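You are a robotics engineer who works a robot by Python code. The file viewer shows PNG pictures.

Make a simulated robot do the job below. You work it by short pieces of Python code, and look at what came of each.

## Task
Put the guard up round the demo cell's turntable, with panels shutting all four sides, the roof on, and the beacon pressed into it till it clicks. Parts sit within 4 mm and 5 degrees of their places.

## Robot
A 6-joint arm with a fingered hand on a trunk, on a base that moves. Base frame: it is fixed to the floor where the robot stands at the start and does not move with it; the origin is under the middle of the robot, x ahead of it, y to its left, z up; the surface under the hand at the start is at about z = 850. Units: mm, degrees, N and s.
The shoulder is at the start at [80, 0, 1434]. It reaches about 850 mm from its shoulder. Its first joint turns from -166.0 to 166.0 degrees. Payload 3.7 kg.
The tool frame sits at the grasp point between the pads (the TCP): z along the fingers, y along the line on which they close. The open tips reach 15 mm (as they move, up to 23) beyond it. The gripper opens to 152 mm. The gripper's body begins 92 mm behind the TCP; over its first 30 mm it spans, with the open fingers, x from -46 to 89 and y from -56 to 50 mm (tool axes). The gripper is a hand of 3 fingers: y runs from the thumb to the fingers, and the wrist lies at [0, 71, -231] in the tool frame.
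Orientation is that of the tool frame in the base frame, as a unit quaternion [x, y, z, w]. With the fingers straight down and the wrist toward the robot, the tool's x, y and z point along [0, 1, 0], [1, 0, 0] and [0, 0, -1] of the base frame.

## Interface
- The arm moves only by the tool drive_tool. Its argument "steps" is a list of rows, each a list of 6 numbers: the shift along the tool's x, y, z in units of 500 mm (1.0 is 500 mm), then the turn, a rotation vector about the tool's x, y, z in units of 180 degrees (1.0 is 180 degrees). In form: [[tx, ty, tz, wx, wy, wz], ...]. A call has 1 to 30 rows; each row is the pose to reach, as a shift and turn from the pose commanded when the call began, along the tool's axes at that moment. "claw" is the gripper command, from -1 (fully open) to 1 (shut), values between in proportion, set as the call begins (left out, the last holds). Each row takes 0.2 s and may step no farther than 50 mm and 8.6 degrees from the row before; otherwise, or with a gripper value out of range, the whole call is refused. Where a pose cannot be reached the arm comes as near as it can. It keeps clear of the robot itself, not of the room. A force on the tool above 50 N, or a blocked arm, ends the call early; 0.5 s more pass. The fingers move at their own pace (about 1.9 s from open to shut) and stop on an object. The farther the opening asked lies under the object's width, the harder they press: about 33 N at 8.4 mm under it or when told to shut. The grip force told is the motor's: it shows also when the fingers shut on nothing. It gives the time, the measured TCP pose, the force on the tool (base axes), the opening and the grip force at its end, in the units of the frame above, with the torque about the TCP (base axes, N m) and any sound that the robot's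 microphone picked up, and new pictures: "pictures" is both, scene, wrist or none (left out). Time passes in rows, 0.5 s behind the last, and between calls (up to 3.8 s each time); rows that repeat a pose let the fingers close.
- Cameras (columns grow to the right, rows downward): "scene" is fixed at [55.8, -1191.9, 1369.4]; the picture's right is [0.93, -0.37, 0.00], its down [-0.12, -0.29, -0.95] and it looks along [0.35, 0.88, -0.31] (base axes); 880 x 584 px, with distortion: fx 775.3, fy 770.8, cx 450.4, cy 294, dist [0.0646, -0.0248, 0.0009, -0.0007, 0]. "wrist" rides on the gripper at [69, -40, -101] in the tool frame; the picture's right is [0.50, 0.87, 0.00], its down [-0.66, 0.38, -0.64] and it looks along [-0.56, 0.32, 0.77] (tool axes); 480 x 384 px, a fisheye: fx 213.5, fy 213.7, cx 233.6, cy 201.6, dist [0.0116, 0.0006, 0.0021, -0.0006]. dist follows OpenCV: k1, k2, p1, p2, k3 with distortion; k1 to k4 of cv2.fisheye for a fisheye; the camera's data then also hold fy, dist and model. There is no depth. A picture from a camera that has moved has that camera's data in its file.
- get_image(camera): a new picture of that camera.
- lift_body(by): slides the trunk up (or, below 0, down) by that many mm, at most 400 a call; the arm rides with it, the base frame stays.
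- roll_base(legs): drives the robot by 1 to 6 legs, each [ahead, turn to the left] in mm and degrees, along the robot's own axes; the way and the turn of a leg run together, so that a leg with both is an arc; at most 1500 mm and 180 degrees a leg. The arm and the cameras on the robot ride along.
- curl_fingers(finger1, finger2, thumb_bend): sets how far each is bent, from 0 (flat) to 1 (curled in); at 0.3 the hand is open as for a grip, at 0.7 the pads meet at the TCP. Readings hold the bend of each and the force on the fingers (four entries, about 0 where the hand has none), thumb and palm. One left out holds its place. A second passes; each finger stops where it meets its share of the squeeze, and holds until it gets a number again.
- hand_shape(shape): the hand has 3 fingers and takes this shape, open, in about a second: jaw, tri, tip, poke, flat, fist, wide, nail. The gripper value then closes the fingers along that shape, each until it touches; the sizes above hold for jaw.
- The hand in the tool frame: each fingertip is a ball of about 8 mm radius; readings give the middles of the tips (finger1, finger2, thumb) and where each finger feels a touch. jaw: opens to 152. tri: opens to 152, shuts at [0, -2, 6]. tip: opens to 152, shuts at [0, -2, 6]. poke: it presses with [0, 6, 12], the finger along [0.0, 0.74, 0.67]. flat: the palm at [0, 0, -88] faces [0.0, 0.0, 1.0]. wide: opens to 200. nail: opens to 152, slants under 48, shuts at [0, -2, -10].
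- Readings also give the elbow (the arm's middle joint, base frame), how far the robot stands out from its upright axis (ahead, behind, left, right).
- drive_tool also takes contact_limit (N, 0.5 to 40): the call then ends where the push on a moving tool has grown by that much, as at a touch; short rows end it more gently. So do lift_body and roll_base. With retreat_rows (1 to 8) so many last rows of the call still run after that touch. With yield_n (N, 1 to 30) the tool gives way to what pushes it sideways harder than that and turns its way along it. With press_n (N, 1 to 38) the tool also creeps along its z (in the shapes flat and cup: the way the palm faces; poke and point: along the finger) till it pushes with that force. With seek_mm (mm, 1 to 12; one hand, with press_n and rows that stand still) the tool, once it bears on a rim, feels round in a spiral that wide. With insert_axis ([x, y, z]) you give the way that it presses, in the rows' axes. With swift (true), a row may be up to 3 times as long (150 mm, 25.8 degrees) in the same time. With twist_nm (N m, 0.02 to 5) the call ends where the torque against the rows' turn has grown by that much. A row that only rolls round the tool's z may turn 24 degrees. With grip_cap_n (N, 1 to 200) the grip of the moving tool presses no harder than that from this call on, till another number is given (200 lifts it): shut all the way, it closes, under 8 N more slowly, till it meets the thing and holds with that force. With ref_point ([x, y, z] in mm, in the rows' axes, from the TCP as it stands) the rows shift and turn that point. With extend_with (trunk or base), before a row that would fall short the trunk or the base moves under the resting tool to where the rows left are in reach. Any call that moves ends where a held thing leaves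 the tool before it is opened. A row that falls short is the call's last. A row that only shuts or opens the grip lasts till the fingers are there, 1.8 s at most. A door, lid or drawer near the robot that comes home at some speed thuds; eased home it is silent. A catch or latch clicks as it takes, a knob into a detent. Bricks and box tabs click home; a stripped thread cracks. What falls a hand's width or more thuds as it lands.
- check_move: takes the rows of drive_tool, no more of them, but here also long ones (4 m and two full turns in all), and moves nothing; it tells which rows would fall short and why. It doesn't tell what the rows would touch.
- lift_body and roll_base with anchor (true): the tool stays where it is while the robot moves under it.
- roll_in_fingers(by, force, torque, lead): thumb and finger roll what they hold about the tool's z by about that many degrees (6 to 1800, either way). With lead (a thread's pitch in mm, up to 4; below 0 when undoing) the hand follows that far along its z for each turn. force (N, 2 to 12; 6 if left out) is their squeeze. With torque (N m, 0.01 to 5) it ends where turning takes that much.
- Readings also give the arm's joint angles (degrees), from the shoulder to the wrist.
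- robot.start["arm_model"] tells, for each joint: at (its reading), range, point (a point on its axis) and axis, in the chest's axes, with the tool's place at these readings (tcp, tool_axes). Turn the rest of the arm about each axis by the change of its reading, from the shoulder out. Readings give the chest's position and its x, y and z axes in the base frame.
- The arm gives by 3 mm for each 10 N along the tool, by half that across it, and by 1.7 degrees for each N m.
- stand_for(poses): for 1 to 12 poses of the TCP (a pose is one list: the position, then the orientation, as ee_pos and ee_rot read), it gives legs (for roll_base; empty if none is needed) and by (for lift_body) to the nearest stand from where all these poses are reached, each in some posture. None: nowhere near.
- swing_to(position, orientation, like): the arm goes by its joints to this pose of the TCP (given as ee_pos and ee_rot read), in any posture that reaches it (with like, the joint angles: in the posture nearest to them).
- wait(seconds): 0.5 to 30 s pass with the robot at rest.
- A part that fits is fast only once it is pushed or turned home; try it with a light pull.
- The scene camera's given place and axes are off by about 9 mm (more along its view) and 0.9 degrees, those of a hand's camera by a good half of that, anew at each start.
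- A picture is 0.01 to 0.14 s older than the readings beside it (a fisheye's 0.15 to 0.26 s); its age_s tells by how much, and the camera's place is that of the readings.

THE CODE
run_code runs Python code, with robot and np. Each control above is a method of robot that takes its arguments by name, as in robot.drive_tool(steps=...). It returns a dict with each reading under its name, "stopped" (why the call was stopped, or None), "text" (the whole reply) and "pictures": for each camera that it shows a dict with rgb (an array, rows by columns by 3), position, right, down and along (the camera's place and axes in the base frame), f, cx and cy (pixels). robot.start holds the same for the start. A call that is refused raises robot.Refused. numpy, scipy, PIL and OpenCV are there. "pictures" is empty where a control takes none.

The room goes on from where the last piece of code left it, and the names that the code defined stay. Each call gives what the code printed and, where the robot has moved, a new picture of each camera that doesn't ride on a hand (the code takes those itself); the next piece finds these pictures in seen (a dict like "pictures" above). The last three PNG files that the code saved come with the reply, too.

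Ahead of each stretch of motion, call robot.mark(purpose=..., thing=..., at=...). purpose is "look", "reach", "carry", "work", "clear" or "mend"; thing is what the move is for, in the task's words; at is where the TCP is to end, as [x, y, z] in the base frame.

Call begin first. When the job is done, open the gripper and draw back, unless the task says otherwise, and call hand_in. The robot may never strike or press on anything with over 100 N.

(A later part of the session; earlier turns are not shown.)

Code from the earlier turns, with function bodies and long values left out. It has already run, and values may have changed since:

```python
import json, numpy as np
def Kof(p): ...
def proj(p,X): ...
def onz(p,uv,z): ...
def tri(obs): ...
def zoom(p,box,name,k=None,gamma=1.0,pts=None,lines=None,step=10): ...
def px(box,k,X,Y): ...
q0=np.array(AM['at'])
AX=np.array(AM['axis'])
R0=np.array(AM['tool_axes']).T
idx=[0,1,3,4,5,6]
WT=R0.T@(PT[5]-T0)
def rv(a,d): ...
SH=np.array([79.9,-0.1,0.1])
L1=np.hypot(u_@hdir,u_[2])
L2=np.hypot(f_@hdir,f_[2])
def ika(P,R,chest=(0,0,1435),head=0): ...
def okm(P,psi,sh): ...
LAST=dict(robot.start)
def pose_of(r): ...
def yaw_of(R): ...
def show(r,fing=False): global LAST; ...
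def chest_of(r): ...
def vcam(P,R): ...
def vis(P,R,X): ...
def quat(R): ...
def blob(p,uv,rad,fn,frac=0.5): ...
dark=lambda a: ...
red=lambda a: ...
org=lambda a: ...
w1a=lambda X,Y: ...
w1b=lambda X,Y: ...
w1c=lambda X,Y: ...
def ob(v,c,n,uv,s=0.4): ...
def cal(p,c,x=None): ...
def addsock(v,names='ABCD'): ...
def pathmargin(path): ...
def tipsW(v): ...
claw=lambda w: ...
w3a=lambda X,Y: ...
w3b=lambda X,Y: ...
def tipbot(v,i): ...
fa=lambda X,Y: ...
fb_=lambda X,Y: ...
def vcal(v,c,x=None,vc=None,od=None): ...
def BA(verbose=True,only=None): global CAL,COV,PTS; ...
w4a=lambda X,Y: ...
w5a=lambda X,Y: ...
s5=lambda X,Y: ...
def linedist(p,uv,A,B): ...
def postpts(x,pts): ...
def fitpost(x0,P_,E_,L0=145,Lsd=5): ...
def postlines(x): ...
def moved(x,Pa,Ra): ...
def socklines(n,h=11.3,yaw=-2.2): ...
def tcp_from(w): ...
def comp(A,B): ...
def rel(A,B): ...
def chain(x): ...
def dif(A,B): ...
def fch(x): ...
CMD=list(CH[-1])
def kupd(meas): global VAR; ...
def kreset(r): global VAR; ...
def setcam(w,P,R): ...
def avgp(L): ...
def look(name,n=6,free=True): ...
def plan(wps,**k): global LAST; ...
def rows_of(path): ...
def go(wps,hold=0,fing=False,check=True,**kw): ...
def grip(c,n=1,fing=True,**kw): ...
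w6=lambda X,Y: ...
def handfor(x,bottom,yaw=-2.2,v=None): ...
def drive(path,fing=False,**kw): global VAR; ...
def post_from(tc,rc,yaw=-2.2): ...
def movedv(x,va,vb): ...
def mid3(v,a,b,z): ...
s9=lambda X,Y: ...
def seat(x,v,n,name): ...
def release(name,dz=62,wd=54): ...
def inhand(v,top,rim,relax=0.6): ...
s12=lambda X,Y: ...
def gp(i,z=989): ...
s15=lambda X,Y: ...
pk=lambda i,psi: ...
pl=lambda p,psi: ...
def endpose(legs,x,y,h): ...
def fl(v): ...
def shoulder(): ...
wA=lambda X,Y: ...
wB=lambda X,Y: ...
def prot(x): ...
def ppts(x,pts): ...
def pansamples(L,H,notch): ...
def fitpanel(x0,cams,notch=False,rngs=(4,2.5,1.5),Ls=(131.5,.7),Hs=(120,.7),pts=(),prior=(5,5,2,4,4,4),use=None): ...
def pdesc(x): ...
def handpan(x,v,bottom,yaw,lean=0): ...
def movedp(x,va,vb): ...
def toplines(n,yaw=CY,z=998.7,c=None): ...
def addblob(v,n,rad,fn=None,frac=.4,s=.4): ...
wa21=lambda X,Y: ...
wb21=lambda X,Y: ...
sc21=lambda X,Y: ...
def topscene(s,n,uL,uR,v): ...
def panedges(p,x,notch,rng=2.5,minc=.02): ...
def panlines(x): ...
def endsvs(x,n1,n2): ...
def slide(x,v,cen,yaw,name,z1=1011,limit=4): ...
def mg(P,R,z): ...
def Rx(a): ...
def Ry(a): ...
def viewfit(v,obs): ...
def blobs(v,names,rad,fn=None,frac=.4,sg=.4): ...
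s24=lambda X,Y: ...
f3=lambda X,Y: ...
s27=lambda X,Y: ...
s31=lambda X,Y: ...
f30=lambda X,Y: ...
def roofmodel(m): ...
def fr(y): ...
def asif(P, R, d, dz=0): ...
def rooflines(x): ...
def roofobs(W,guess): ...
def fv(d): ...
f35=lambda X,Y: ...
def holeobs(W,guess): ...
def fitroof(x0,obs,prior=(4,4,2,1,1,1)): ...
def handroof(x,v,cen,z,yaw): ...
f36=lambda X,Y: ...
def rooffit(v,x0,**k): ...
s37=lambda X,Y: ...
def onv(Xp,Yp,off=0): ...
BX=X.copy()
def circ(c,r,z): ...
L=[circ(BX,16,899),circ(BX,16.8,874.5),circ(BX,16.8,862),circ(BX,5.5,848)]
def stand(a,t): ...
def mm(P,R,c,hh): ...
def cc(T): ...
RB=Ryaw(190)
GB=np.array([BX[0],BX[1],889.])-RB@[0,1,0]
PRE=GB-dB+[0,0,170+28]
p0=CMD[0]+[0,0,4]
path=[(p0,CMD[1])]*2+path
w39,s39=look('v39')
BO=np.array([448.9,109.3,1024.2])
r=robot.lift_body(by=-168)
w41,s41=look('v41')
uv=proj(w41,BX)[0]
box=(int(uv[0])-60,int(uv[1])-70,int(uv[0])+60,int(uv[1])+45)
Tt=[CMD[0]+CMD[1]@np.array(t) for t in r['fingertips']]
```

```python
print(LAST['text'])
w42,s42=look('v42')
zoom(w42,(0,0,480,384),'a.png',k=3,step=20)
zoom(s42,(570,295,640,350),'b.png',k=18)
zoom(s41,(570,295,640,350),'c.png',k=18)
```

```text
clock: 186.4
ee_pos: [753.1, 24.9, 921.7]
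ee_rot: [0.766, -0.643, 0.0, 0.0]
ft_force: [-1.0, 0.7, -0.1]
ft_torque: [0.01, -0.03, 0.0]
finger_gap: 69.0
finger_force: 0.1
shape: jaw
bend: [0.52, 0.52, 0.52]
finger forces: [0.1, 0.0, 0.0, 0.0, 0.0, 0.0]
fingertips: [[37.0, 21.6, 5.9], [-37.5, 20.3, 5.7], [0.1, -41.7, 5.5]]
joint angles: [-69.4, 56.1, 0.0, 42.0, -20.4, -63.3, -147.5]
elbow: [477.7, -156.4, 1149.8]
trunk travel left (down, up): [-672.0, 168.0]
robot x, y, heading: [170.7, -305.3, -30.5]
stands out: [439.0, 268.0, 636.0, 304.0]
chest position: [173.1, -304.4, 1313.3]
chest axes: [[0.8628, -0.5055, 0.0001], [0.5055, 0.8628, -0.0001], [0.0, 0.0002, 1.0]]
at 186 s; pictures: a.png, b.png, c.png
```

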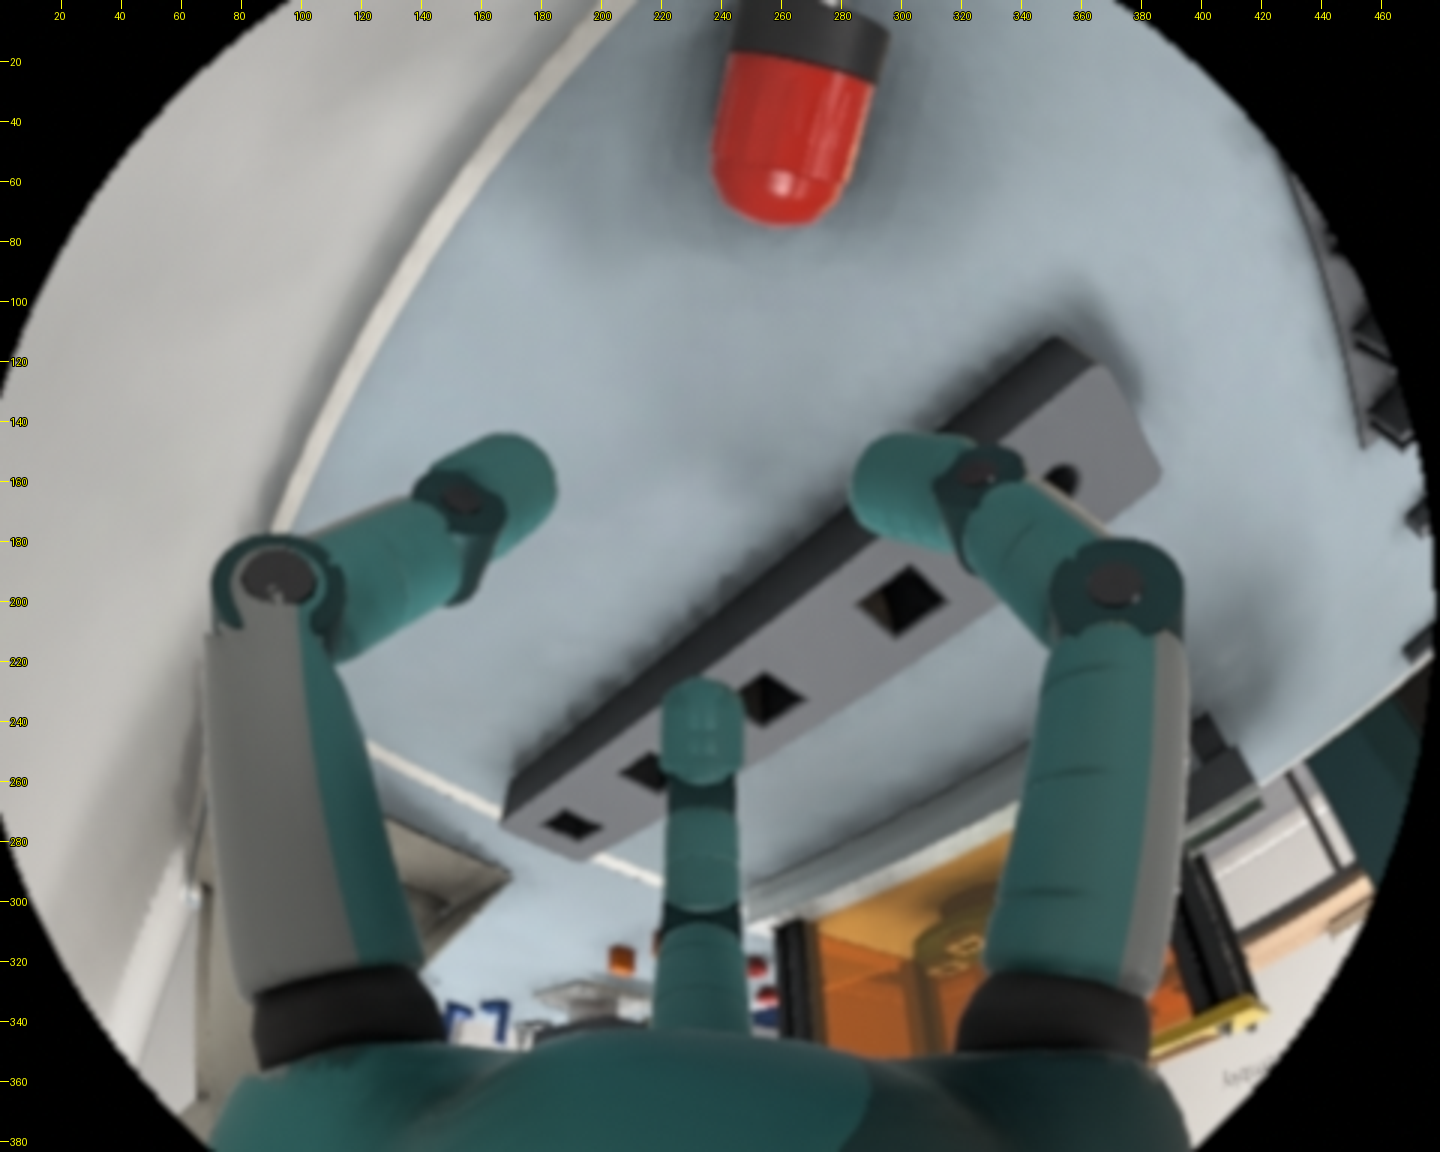

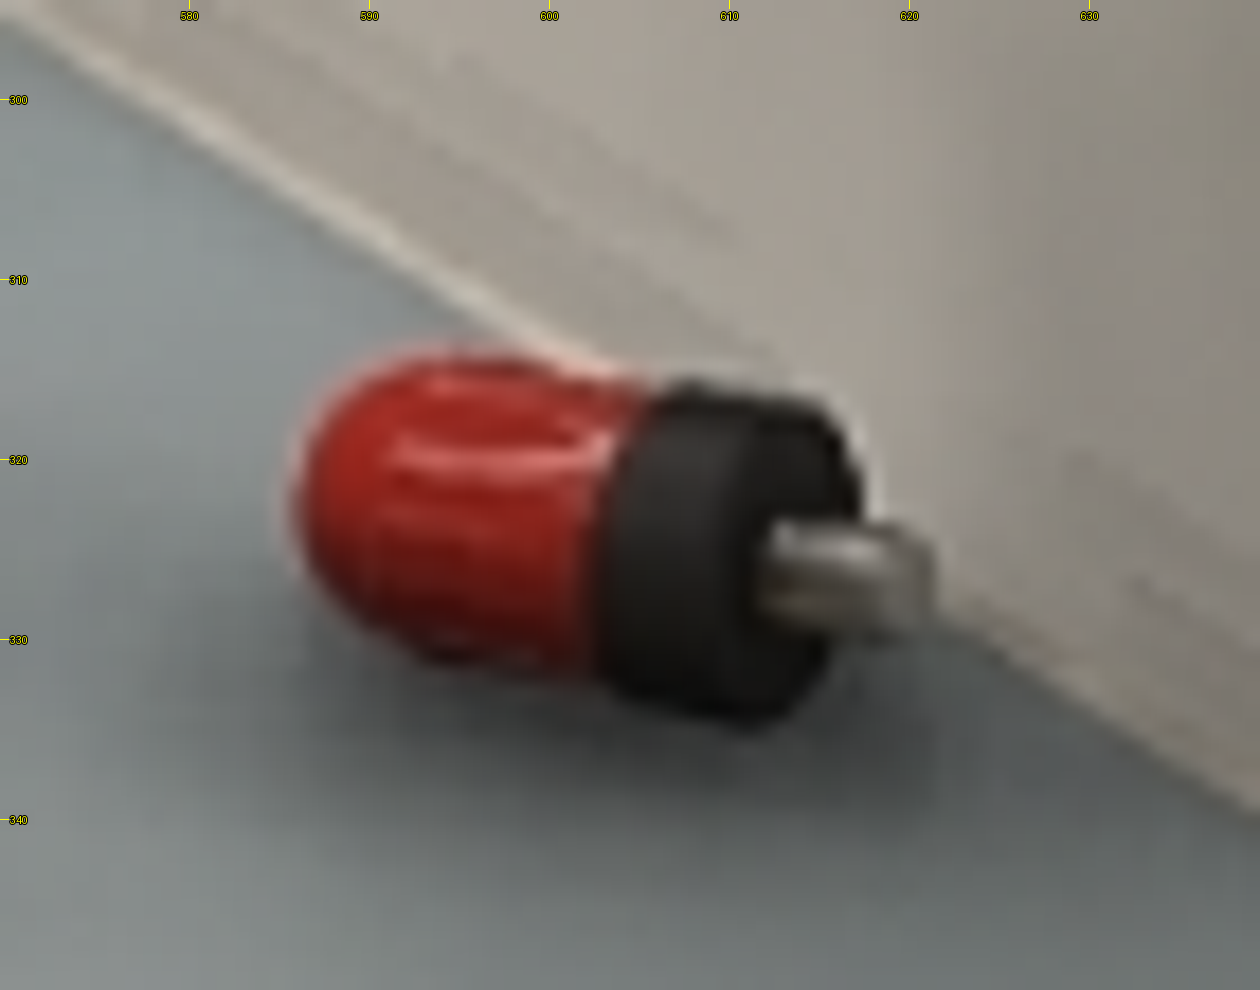

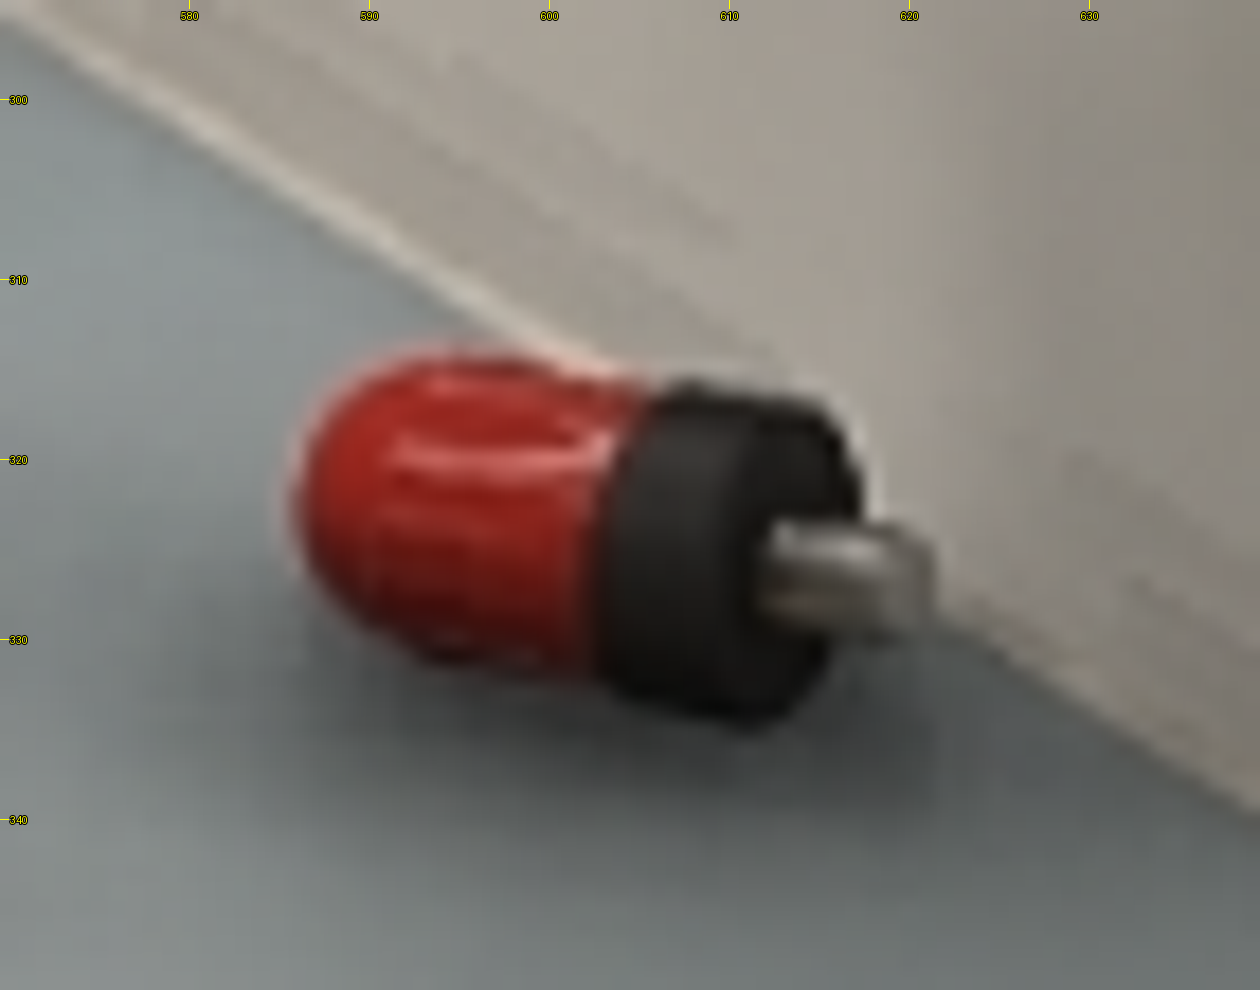

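```python
bs2=(570,295)
Dm,res=tri([(s42,px(bs2,18,448,502)),(w42,px((0,0),3,780,160))]);print('dome',Dm,res)
zt=849+17
for nm,uv in [('stem end',px(bs2,18,912,590)),('collar back face centre',px(bs2,18,782,568))]: print(nm,onz(s42,uv,zt+.5),onz(s42,uv,zt-1))
def bmodel(Dm,a):
    # a: unit vector from dome centre toward the stem
    u=np.cross(a,[0.01,0.02,1]) if abs(a[2])<.9 else np.cross(a,[1,0,0]);u/=np.linalg.norm(u);v=np.cross(a,u)
    C=lambda s,r:[Dm+a*s+r*(u*np.cos(t)+v*np.sin(t)) for t in np.linspace(0,2*np.pi,25)]
    arcs=[[Dm-a*16*np.sin(t)+w*16*np.cos(t) for t in np.linspace(0,np.pi,13)] for w in(u,v)]
    return [C(0,16),C(24,17),C(37,17),C(37,5.5),C(51,5.5)]+arcs
E=onz(s42,px(bs2,18,912,590),Dm[2]+1.5)[0];a=(E-Dm)/np.linalg.norm(E-Dm);print(E,a,np.linalg.norm(E-Dm),np.degrees(np.arctan2(a[1],a[0])))
zoom(s42,(570,295,640,350),'b.png',k=18,lines=bmodel(Dm,a))
zoom(w42,(215,0,315,90),'a.png',k=12,lines=bmodel(Dm,a))
```

```text
dome [792.5  -48.4  863.93] [array([0., 0.]), array([0. , 0.1])]
stem end [[818.43 -92.19 866.5 ]] [[820.74 -88.87 865.  ]]
collar back face centre [[809.78 -82.34 866.5 ]] [[812.06 -78.99 865.  ]]
[820.08 -89.82 865.43] [ 0.55 -0.83  0.03] 49.779280112439395 -56.340373445778475
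at 186 s; pictures: b.png, a.png
```

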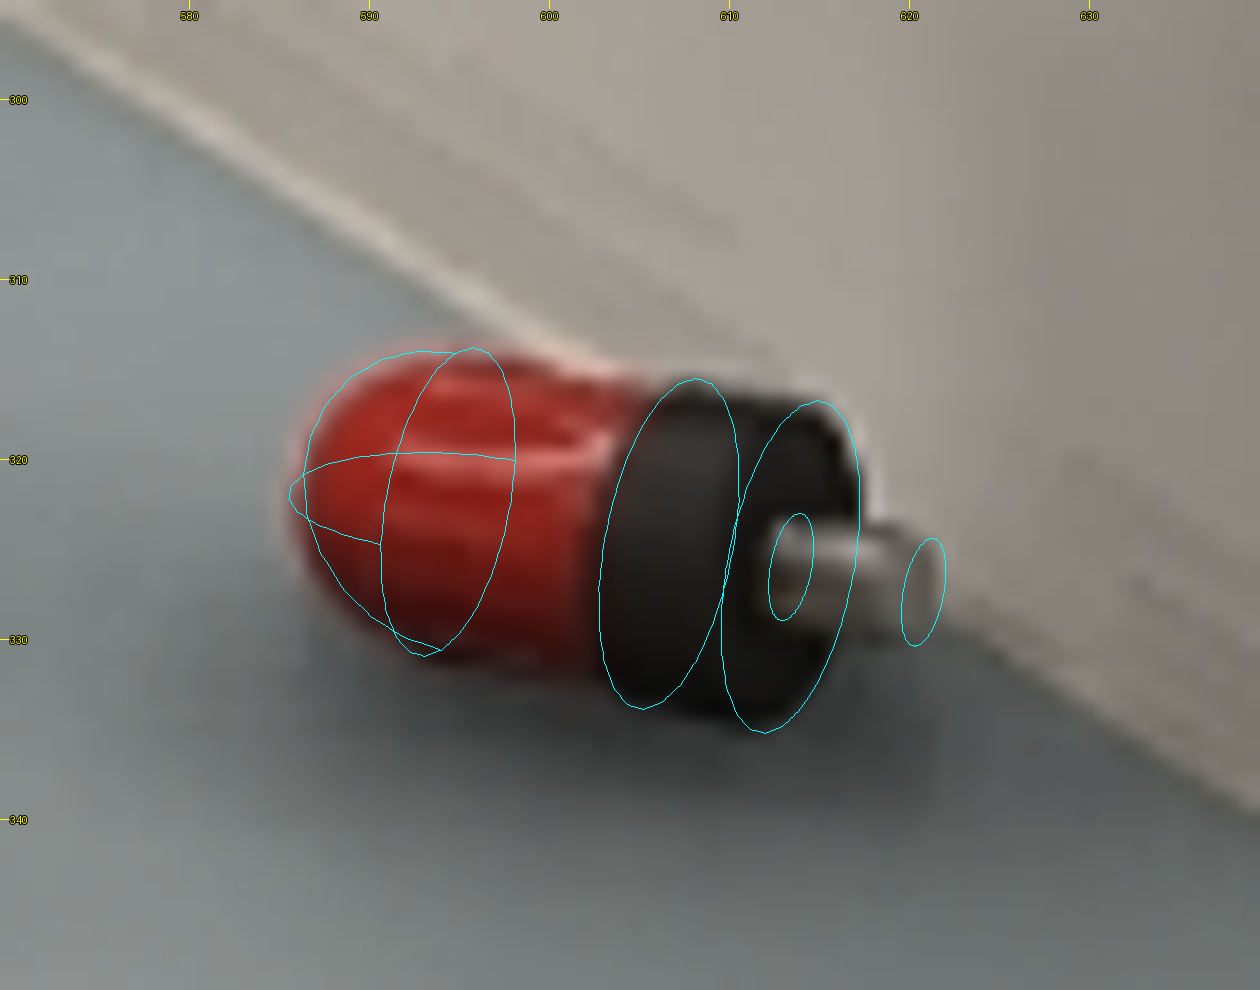

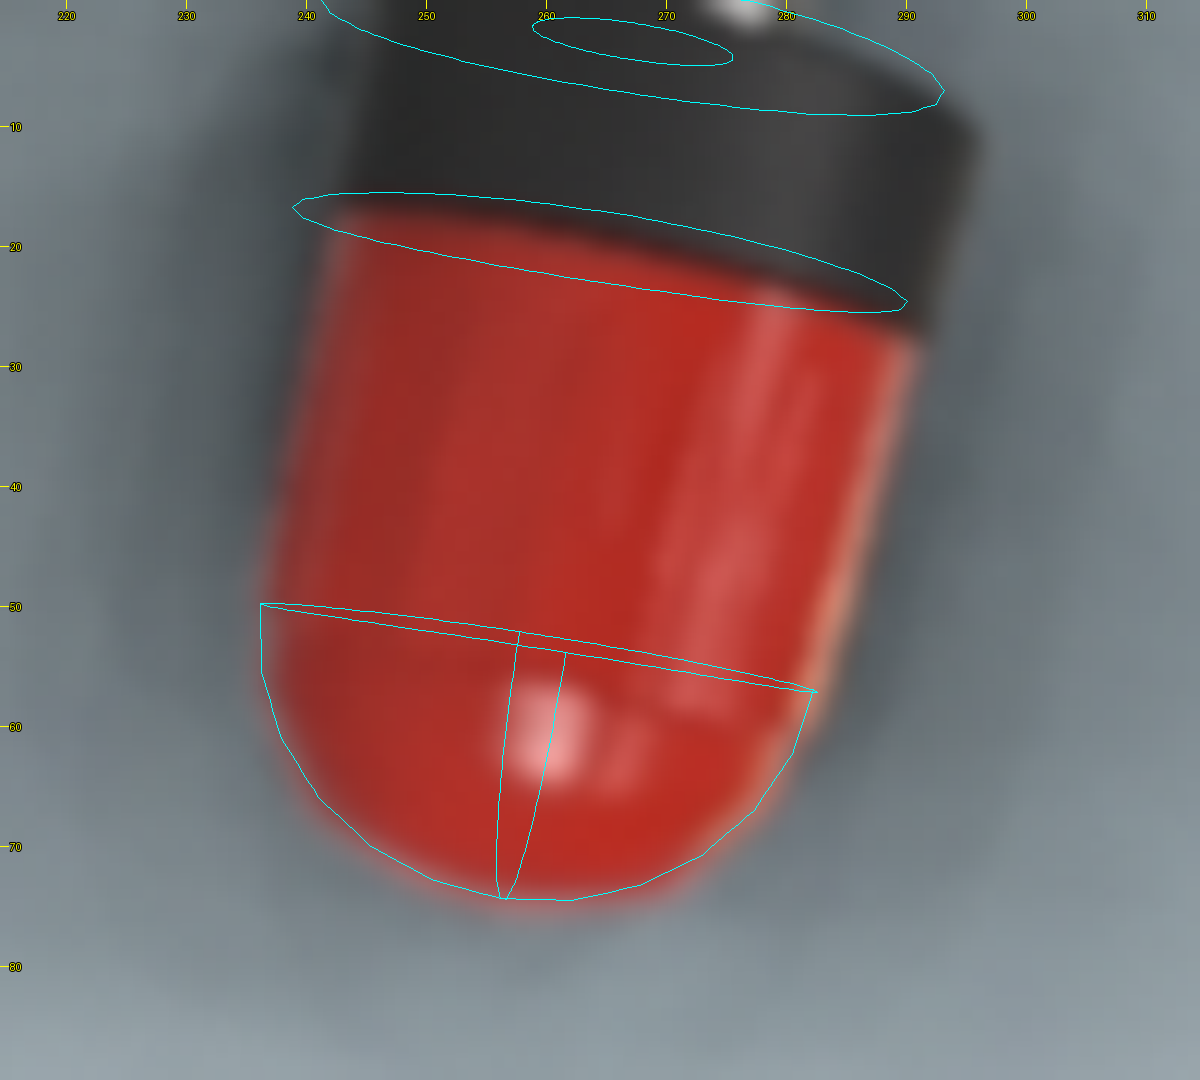

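```python
# refine heading from wrist silhouette
bw=(215,0)
for Xp,Yp in [(258,620),(330,215),(820,680),(915,365),(372,20),(982,140)]:
    print(onz(w42,px(bw,12,Xp,Yp),864.5))
P,R=CMD
T=lambda v:P+R@np.array(v,float)
cd=np.array([69,-40,0.])/79.8
grid=[[T(cd*r_+[0,0,z_]) for r_ in (60,120)] for z_ in (-140,-120,-100,-80)]+[[T(cd*r_+[0,0,z_]) for z_ in (-140,-80)] for r_ in (60,80,100,120)]
f2=np.array([-.866,.5,0])
grid+=[[T(f2*r_+[0,0,z_]) for r_ in (20,80)] for z_ in (-80,-60,-40,-20,0,20)]+[[T(f2*r_+[0,0,z_]) for z_ in (-80,20)] for r_ in (20,40,60,80)]
zoom(s42,(505,180,635,310),'a.png',k=9,lines=grid,gamma=.6,pts=[T([69,-40,-101])])
zoom(w42,(0,0,240,200),'b.png',k=5,lines=[[[852+.04*(y-24)+dx,y,848] for y in(-150,-50,50,150,250)] for dx in(0,)])
```

```text
[[805.29 -38.7  864.5 ]]
[[818.11 -59.95 864.5 ]]
[[779.38 -57.94 864.5 ]]
[[788.73 -76.01 864.5 ]]
[[824.2 -70.6 864.5]]
[[795.57 -89.19 864.5 ]]
at 186 s; pictures: a.png, b.png
```

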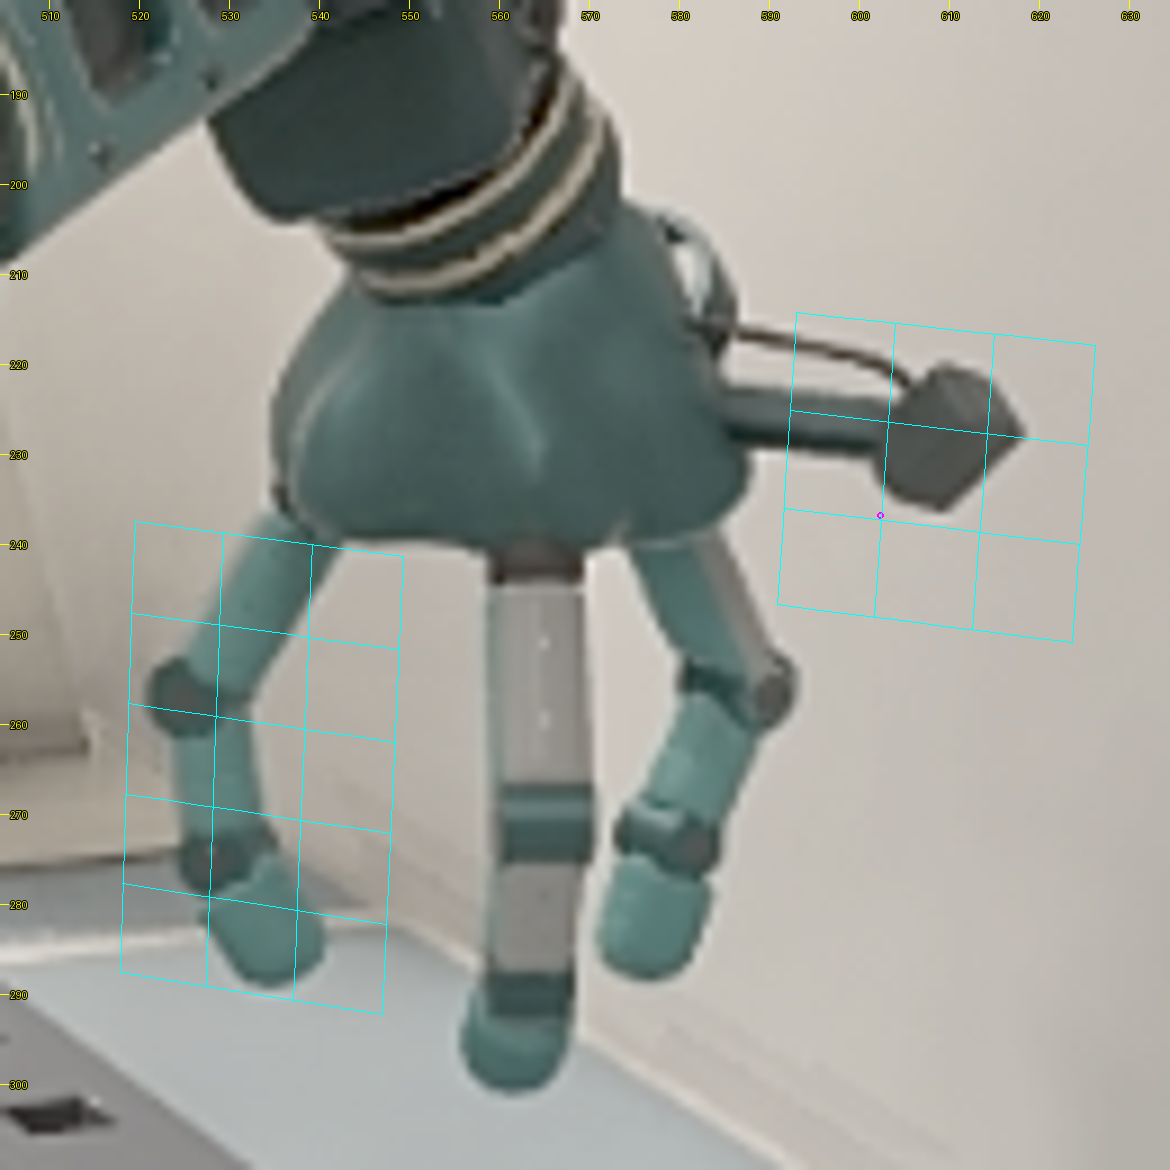

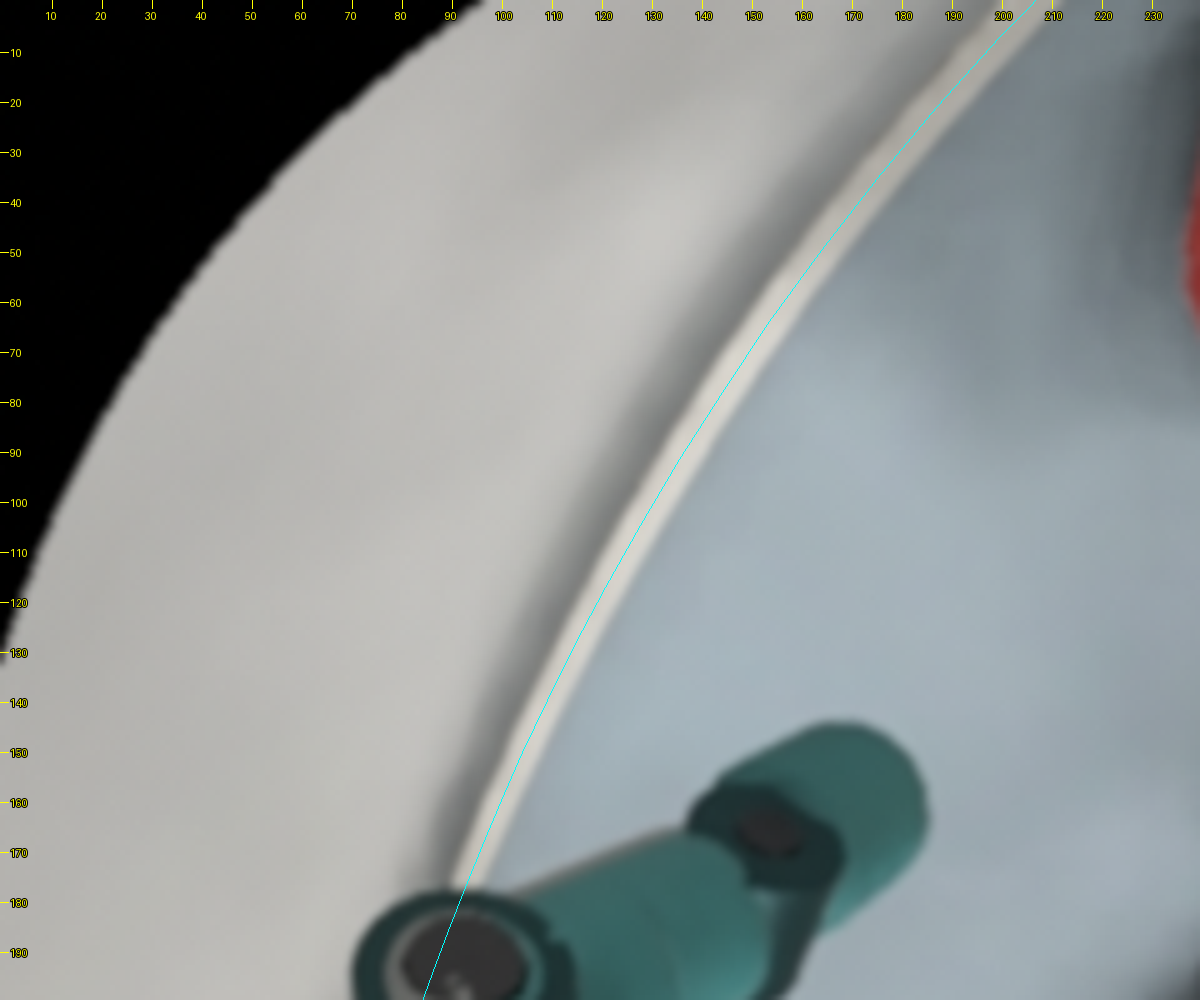

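```python
ZT=848.
Dm=np.array([792.4,-48.3,864.]);hb=-61.
aB=np.array([np.cos(np.radians(hb)),np.sin(np.radians(hb)),.02]);aB/=np.linalg.norm(aB)
FD=np.array([[.866,.5,0],[-.866,.5,0],[0,-1,0]])
def handballs(r):
    k=(r-25)/17.;o=[]
    for d in FD:
        o+=[(d*(r+3.5)+[0,0,8],10.3,'tip'),(d*(44+14*k)+[0,0,-5-3*k],10,'dip'),(d*(55+9*k)+[0,0,-40-3*k],10,'pip'),(d*42+[0,0,-88],14,'base')]
    o+=[(cd*92+[0,0,-118],17,'cam'),(np.array([0,5,-120.]),52,'body'),(np.array([0,40,-175.]),42,'fl'),(WT,50,'wrist')]
    return o
def gpose(th,dy,s0,zl,roll=0):
    hd=np.radians(hb+dy);f=np.array([np.cos(hd),np.sin(hd),0]);t=np.radians(th);Z=np.array([0,0,1.])
    z=f*np.sin(t)-Z*np.cos(t);u=f*np.cos(t)+Z*np.sin(t);v=np.cross(f,Z)
    y=.5*u+.8660254*v;R=np.c_[np.cross(y,z),y,z];R=rv(f,roll)@R
    mid=R@(np.array([0,0,6.])-FD[0]*12.7);Q=Dm+aB*s0;Q[2]=zl
    return Q-mid,R
def clear(P,R,r):
    o={}
    for c,rad,n in handballs(r):
        X_=P+R@c;wl=854+.04*(X_[1]-24)-X_[0]-rad;tb=X_[2]-rad-ZT
        o.setdefault('wall',(1e9,''));o.setdefault('table',(1e9,''));o.setdefault('holder',(1e9,''))
        hx=np.clip(X_[0],655,700);hy=np.clip(X_[1],-88,230);hz=min(X_[2],875);ho=np.linalg.norm(X_-[hx,hy,hz])-rad
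        for k_,v_ in(('wall',wl),('table',tb),('holder',ho)):
            if v_<o[k_][0]:o[k_]=(round(float(v_),1),n)
    return o
def elbow(P,R,c,hh):
    sh=np.array(c)+rv(np.array([0,0,1.]),hh)@SH;W=P+R@WT-sh;r=np.hypot(*W[:2]);D=np.linalg.norm(W)
    e=np.arccos(np.clip((D*D-L1*L1-L2*L2)/(2*L1*L2),-1,1));up=np.arctan2(W[2],r)-np.arctan2(L2*np.sin(e),L1+L2*np.cos(e))
    return sh+L1*np.r_[np.cos(up)*W[:2]/r,np.sin(up)]
ch,h=chest_of(LAST);print(ch,h,elbow(*CMD,ch,h))
for th in (40,45):
  for dy in (0,8,15,22):
    P,R=gpose(th,dy,7,862.5)
    print(th,dy,P.round(0),clear(P,R,31),[mm(P,R,np.r_[ch[:2],z],h) for z in(1313,1260,1210)],elbow(P,R,np.r_[ch[:2],1230],h).round(0),np.round(ika(P,R,np.r_[ch[:2],1210],h)[:1],0))
```

```text
[ 173.1 -304.4 1313.3] -30.365319676488856 [ 478.67 -153.24 1155.26]
40 0 [799. -60. 875.] {'wall': (-12.0, 'cam'), 'table': (-0.3, 'tip'), 'holder': (23.6, 'pip')} ['far/621', '17/602/q7=155', '22/589/q7=150'] [ 482. -150. 1081.] [[-70.  58.   0.  42. -21. -69. 150.]]
40 8 [799. -59. 875.] {'wall': (-1.6, 'cam'), 'table': (-0.3, 'tip'), 'holder': (22.5, 'pip')} ['21/605/q7=149', '30/586/q7=142', '33/572/q7=139'] [ 472. -163. 1052.] [[-69.  53.   0.  53. -16. -72. 139.]]
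40 15 [800. -59. 875.] {'wall': (8.2, 'cam'), 'table': (-0.3, 'tip'), 'holder': (22.5, 'pip')} ['36/592/q7=136', '39/573/q7=133', '41/559/q7=131'] [ 465. -173. 1034.] [[-68.  50.   0.  60. -11. -74. 131.]]
40 22 [800. -58. 875.] {'wall': (13.4, 'dip'), 'table': (-0.3, 'tip'), 'holder': (23.5, 'pip')} ['45/581/q7=125', '48/561/q7=124', '39/547/q7=123'] [ 460. -183. 1020.] [[-67.  47.   0.  65.  -6. -76. 123.]]
45 0 [798. -59. 876.] {'wall': (-6.0, 'cam'), 'table': (-0.4, 'tip'), 'holder': (21.4, 'pip')} ['far/628', 'far/609', '20/595/q7=152'] [ 479. -139. 1091.] [[-71.  60.   0.  37. -27. -67. 152.]]
45 8 [799. -58. 876.] {'wall': (5.7, 'cam'), 'table': (-0.4, 'tip'), 'holder': (20.0, 'pip')} ['far/610', '27/590/q7=145', '31/576/q7=141'] [ 466. -155. 1052.] [[-71.  53.   0.  51. -22. -70. 141.]]
45 15 [799. -58. 876.] {'wall': (16.4, 'cam'), 'table': (-0.4, 'tip'), 'holder': (19.8, 'pip')} ['32/595/q7=140', '37/575/q7=135', '40/560/q7=132'] [ 457. -168. 1030.] [[-70.  49.   0.  59. -16. -72. 132.]]
45 22 [799. -57. 876.] {'wall': (16.9, 'tip'), 'table': (-0.4, 'tip'), 'holder': (20.6, 'pip')} ['44/582/q7=128', '47/561/q7=125', '41/546/q7=123'] [ 451. -179. 1014.] [[-69.  46.   0.  66. -11. -74. 123.]]
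at 186 s; pictures: none, as the robot has not moved
```

```python
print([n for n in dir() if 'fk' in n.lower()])
am=robot.start['arm_model'];print(am)
print(AX,q0,idx)
```

```text
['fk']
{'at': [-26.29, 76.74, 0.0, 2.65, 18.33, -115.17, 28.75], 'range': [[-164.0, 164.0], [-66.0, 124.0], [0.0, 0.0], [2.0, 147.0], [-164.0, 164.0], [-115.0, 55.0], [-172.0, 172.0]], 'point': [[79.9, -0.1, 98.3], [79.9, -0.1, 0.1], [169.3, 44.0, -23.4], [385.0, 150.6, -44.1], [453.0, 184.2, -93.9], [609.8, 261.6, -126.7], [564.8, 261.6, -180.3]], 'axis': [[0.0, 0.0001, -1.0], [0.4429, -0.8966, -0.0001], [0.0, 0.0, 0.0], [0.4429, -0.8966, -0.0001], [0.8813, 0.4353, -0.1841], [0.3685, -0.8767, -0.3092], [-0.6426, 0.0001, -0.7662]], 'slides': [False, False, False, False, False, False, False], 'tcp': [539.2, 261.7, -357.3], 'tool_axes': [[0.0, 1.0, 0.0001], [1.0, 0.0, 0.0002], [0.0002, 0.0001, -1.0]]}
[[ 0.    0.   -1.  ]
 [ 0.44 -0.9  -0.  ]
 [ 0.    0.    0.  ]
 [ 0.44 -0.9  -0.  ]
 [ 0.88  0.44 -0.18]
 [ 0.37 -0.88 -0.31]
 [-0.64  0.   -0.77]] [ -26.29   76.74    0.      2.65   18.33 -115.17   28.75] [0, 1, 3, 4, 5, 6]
at 186 s; pictures: none, as the robot has not moved
```

```python
PT_=np.array(am['point']);T0=np.array(am['tcp']);
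def fkw(q,c,hh):
    P=T0.copy();R=R0.copy()
    for i in idx[::-1]:
        M=rv(AX[i]/np.linalg.norm(AX[i]),q[i]-q0[i]);P=PT_[i]+M@(P-PT_[i]);R=M@R
    H=rv(np.array([0,0,1.]),hh);return np.array(c)+H@P,H@R
def ikw(P,R,c=None,hh=None): return ika(P,R,ch if c is None else c,h if hh is None else hh)[0]
qa=ikw(*CMD);print(qa,fkw(qa,ch,h)[0],CMD[0])
def boxd(X,lo,hi): return np.linalg.norm(X-np.clip(X,lo,hi))
def clear2(P,R,r,c=None,beacon=True):
    c=ch if c is None else c
    o={}
    B=[(P+R@c_,rad,n) for c_,rad,n in handballs(r)];E=elbow(P,R,c,h);W=P+R@WT
    B+=[(E+(W-E)*t,62-14*t,'arm') for t in(0,.25,.5,.75)]
    for X_,rad,n in B:
        d={'wall':854+.04*(X_[1]-24)-X_[0],'table':X_[2]-ZT,'holder':boxd(X_,[655,-88,800],[700,230,875]),'cell':boxd(X_,[362,-16,800],[536,236,1012])}
        if beacon: t=np.clip((X_-Dm)@aB,0,36);d['beacon']=np.linalg.norm(X_-Dm-aB*t)-16.5
        for k_,v_ in d.items():
            if k_ not in o or v_-rad<o[k_][0]:o[k_]=(round(float(v_-rad)),n)
    return o
PG,RGp=gpose(45,14,7,862.5)
PP=PG-RGp[:,2]*38+[0,0,12]
qb=ikw(PP,RGp);print(PG,PP,qb,clear2(PP,RGp,31),clear2(PG,RGp,31))
def jpath(qa,qb,bump,n):
    s=np.linspace(0,1,n+1)[1:];e=.75*s+.25*(s*s*(3-2*s))
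    return [qa+(qb-qa)*t+np.array(bump)*np.sin(np.pi*t) for t in e]
for bump in ([0,0,0,0,0,0,0],[0,0,0,20,0,-25,0],[0,-3,0,28,0,-35,0]):
    print(bump)
    for q in jpath(qa,qb,bump,16):
        P,R=fkw(q,ch,h);print(q.round(0),P.round(0),R[:,2].round(2),clear2(P,R,36))
```

```text
829. 131. 993.] [ 0.64  0.68 -0.36] {'wall': (-7, 'tip'), 'table': (93, 'cam'), 'holder': (66, 'cam'), 'cell': (80, 'arm'), 'beacon': (125, 'pip')}
[-71.  52.   0.  44. -21. -62.  -3.] [ 848.  114. 1005.] [ 0.79  0.56 -0.26] {'wall': (-28, 'tip'), 'table': (99, 'cam'), 'holder': (72, 'cam'), 'cell': (77, 'arm'), 'beacon': (123, 'pip')}
[-71.  52.   0.  44. -21. -62.  17.] [ 862.   89. 1011.] [ 0.9   0.38 -0.19] {'wall': (-40, 'tip'), 'table': (102, 'pip'), 'holder': (84, 'cam'), 'cell': (73, 'arm'), 'beacon': (119, 'pip')}
[-72.  51.   0.  45. -21. -61.  37.] [ 868.   59. 1010.] [ 0.97  0.17 -0.18] {'wall': (-41, 'tip'), 'table': (99, 'pip'), 'holder': (101, 'cam'), 'cell': (70, 'arm'), 'beacon': (113, 'pip')}
[-72.  51.   0.  45. -21. -61.  56.] [ 866.   29. 1002.] [ 0.98 -0.04 -0.21] {'wall': (-36, 'tip'), 'table': (95, 'pip'), 'holder': (112, 'body'), 'cell': (67, 'arm'), 'beacon': (105, 'pip')}
[-72.  50.   0.  46. -21. -61.  75.] [857.   2. 988.] [ 0.93 -0.23 -0.28] {'wall': (-35, 'tip'), 'table': (86, 'dip'), 'holder': (106, 'body'), 'cell': (64, 'arm'), 'beacon': (96, 'dip')}
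[-72.  50.   0.  46. -21. -61.  93.] [841. -19. 970.] [ 0.84 -0.38 -0.38] {'wall': (-25, 'tip'), 'table': (75, 'dip'), 'holder': (98, 'body'), 'cell': (61, 'arm'), 'beacon': (76, 'tip')}
[-72.  49.   0.  46. -21. -61. 110.] [822. -33. 951.] [ 0.73 -0.47 -0.49] {'wall': (-8, 'tip'), 'table': (64, 'dip'), 'holder': (87, 'pip'), 'cell': (58, 'arm'), 'beacon': (46, 'tip')}
[-73.  49.   0.  47. -21. -61. 126.] [801. -39. 932.] [ 0.6  -0.52 -0.61] {'wall': (14, 'tip'), 'table': (50, 'tip'), 'holder': (59, 'pip'), 'cell': (56, 'arm'), 'beacon': (28, 'tip')}
[-73.  48.   0.  47. -21. -61. 140.] [781. -38. 915.] [ 0.48 -0.52 -0.71] {'wall': (34, 'cam'), 'table': (37, 'tip'), 'holder': (30, 'dip'), 'cell': (54, 'arm'), 'beacon': (24, 'tip')}
[0, 0, 0, 20, 0, -25, 0]
[ -70.   56.    0.   44.  -21.  -66. -133.] [748.  46. 934.] [-0.02  0.16 -0.99] {'wall': (35, 'pip'), 'table': (63, 'tip'), 'holder': (43, 'tip'), 'cell': (107, 'arm'), 'beacon': (81, 'tip')}
[ -70.   56.    0.   47.  -21.  -70. -117.] [748.  69. 952.] [ 0.    0.32 -0.95] {'wall': (39, 'pip'), 'table': (77, 'tip'), 'holder': (53, 'tip'), 'cell': (111, 'arm'), 'beacon': (107, 'tip')}
[ -70.   55.    0.   51.  -21.  -74. -100.] [753.  90. 974.] [ 0.08  0.48 -0.87] {'wall': (42, 'pip'), 'table': (97, 'tip'), 'holder': (72, 'tip'), 'cell': (115, 'arm'), 'beacon': (127, 'dip')}
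[-70.  55.   0.  55. -21. -78. -82.] [765. 106. 999.] [ 0.2   0.6  -0.77] {'wall': (44, 'dip'), 'table': (122, 'tip'), 'holder': (99, 'tip'), 'cell': (117, 'arm'), 'beacon': (144, 'dip')}
[-70.  54.   0.  58. -21. -82. -63.] [ 783.  113. 1025.] [ 0.35  0.67 -0.66] {'wall': (39, 'dip'), 'table': (143, 'tip'), 'holder': (132, 'tip'), 'cell': (117, 'arm'), 'beacon': (157, 'pip')}
[-71.  54.   0.  61. -21. -84. -44.] [ 803.  110. 1049.] [ 0.53  0.66 -0.53] {'wall': (19, 'tip'), 'table': (162, 'tip'), 'holder': (146, 'cam'), 'cell': (117, 'arm'), 'beacon': (164, 'pip')}
[-71.  53.   0.  63. -21. -86. -24.] [ 823.   98. 1069.] [ 0.7   0.58 -0.41] {'wall': (-5, 'tip'), 'table': (173, 'dip'), 'holder': (151, 'cam'), 'cell': (116, 'arm'), 'beacon': (168, 'pip')}
[-71.  52.   0.  64. -21. -87.  -3.] [ 840.   77. 1081.] [ 0.84  0.43 -0.32] {'wall': (-22, 'tip'), 'table': (179, 'dip'), 'holder': (159, 'cam'), 'cell': (114, 'arm'), 'beacon': (167, 'pip')}
[-71.  52.   0.  64. -21. -86.  17.] [ 852.   50. 1084.] [ 0.93  0.25 -0.26] {'wall': (-29, 'tip'), 'table': (178, 'dip'), 'holder': (166, 'cam'), 'cell': (111, 'arm'), 'beacon': (162, 'pip')}
[-72.  51.   0.  63. -21. -84.  37.] [ 856.   23. 1078.] [ 0.97  0.04 -0.24] {'wall': (-27, 'tip'), 'table': (170, 'dip'), 'holder': (174, 'pip'), 'cell': (107, 'arm'), 'beacon': (154, 'pip')}
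[-72.  51.   0.  61. -21. -81.  56.] [ 853.   -2. 1063.] [ 0.95 -0.16 -0.26] {'wall': (-29, 'tip'), 'table': (157, 'dip'), 'holder': (164, 'pip'), 'cell': (101, 'arm'), 'beacon': (141, 'pip')}
[-72.  50.   0.  59. -21. -78.  75.] [ 845.  -22. 1039.] [ 0.89 -0.32 -0.32] {'wall': (-27, 'tip'), 'table': (138, 'dip'), 'holder': (150, 'pip'), 'cell': (92, 'arm'), 'beacon': (122, 'dip')}
[-72.  50.   0.  56. -21. -74.  93.] [ 832.  -36. 1010.] [ 0.8  -0.44 -0.4 ] {'wall': (-17, 'tip'), 'table': (115, 'dip'), 'holder': (134, 'pip'), 'cell': (82, 'arm'), 'beacon': (98, 'dip')}
[-72.  49.   0.  53. -21. -69. 110.] [815. -43. 978.] [ 0.7  -0.51 -0.5 ] {'wall': (-2, 'tip'), 'table': (90, 'dip'), 'holder': (109, 'pip'), 'cell': (72, 'arm'), 'beacon': (70, 'tip')}
[-73.  49.   0.  50. -21. -65. 126.] [798. -43. 945.] [ 0.59 -0.53 -0.61] {'wall': (17, 'tip'), 'table': (63, 'tip'), 'holder': (68, 'dip'), 'cell': (62, 'arm'), 'beacon': (43, 'tip')}
[-73.  48.   0.  47. -21. -61. 140.] [781. -38. 915.] [ 0.48 -0.52 -0.71] {'wall': (34, 'cam'), 'table': (37, 'tip'), 'holder': (30, 'dip'), 'cell': (54, 'arm'), 'beacon': (24, 'tip')}
[0, -3, 0, 28, 0, -35, 0]
[ -70.   56.    0.   45.  -21.  -68. -133.] [745.  44. 934.] [-0.03  0.15 -0.99] {'wall': (38, 'pip'), 'table': (63, 'tip'), 'holder': (42, 'tip'), 'cell': (106, 'arm'), 'beacon': (82, 'tip')}
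[ -70.   55.    0.   50.  -21.  -73. -117.] [741.  63. 952.] [-0.01  0.31 -0.95] {'wall': (45, 'pip'), 'table': (78, 'tip'), 'holder': (52, 'tip'), 'cell': (110, 'arm'), 'beacon': (102, 'tip')}
[ -70.   54.    0.   55.  -21.  -79. -100.] [743.  80. 973.] [ 0.06  0.46 -0.88] {'wall': (52, 'pip'), 'table': (98, 'tip'), 'holder': (71, 'tip'), 'cell': (113, 'arm'), 'beacon': (118, 'dip')}
[-70.  53.   0.  60. -21. -85. -82.] [752.  92. 997.] [ 0.18  0.58 -0.8 ] {'wall': (59, 'dip'), 'table': (120, 'tip'), 'holder': (96, 'tip'), 'cell': (114, 'arm'), 'beacon': (131, 'dip')}
[-70.  52.   0.  64. -21. -90. -63.] [ 766.   95. 1022.] [ 0.34  0.64 -0.69] {'wall': (58, 'dip'), 'table': (139, 'tip'), 'holder': (125, 'tip'), 'cell': (114, 'arm'), 'beacon': (143, 'dip')}
[-71.  51.   0.  68. -21. -93. -44.] [ 784.   89. 1043.] [ 0.53  0.62 -0.58] {'wall': (34, 'dip'), 'table': (156, 'tip'), 'holder': (150, 'cam'), 'cell': (114, 'arm'), 'beacon': (150, 'dip')}
[-71.  50.   0.  70. -21. -96. -24.] [ 803.   74. 1061.] [ 0.7   0.53 -0.48] {'wall': (12, 'tip'), 'table': (166, 'dip'), 'holder': (155, 'cam'), 'cell': (113, 'arm'), 'beacon': (154, 'dip')}
[-71.  49.   0.  72. -21. -97.  -3.] [ 819.   51. 1072.] [ 0.84  0.38 -0.4 ] {'wall': (-3, 'tip'), 'table': (171, 'dip'), 'holder': (161, 'cam'), 'cell': (111, 'arm'), 'beacon': (154, 'dip')}
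[-71.  49.   0.  71. -21. -96.  17.] [ 830.   25. 1075.] [ 0.92  0.19 -0.34] {'wall': (-9, 'tip'), 'table': (171, 'dip'), 'holder': (164, 'pip'), 'cell': (108, 'arm'), 'beacon': (149, 'dip')}
[-72.  49.   0.  70. -21. -93.  37.] [ 835.   -1. 1071.] [ 0.95 -0.02 -0.31] {'wall': (-7, 'tip'), 'table': (164, 'dip'), 'holder': (159, 'pip'), 'cell': (105, 'arm'), 'beacon': (140, 'dip')}
[-72.  48.   0.  67. -21. -89.  56.] [ 835.  -23. 1057.] [ 0.93 -0.21 -0.31] {'wall': (-14, 'tip'), 'table': (152, 'dip'), 'holder': (151, 'pip'), 'cell': (100, 'arm'), 'beacon': (127, 'dip')}
[-72.  48.   0.  64. -21. -84.  75.] [ 829.  -39. 1036.] [ 0.86 -0.36 -0.35] {'wall': (-14, 'tip'), 'table': (135, 'dip'), 'holder': (139, 'pip'), 'cell': (91, 'arm'), 'beacon': (110, 'dip')}
[-72.  48.   0.  60. -21. -78.  93.] [ 820.  -49. 1009.] [ 0.78 -0.47 -0.42] {'wall': (-7, 'tip'), 'table': (114, 'dip'), 'holder': (126, 'pip'), 'cell': (81, 'arm'), 'beacon': (89, 'dip')}
[-72.  48.   0.  55. -21. -72. 110.] [808. -51. 978.] [ 0.68 -0.53 -0.51] {'wall': (5, 'tip'), 'table': (90, 'dip'), 'holder': (106, 'dip'), 'cell': (72, 'arm'), 'beacon': (65, 'tip')}
[-73.  48.   0.  51. -21. -67. 126.] [794. -47. 945.] [ 0.58 -0.54 -0.61] {'wall': (20, 'tip'), 'table': (63, 'tip'), 'holder': (66, 'dip'), 'cell': (62, 'arm'), 'beacon': (40, 'tip')}
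[-73.  48.   0.  47. -21. -61. 140.] [781. -38. 915.] [ 0.48 -0.52 -0.71] {'wall': (34, 'cam'), 'table': (37, 'tip'), 'holder': (30, 'dip'), 'cell': (54, 'arm'), 'beacon': (24, 'tip')}
at 186 s; pictures: none, as the robot has not moved
```

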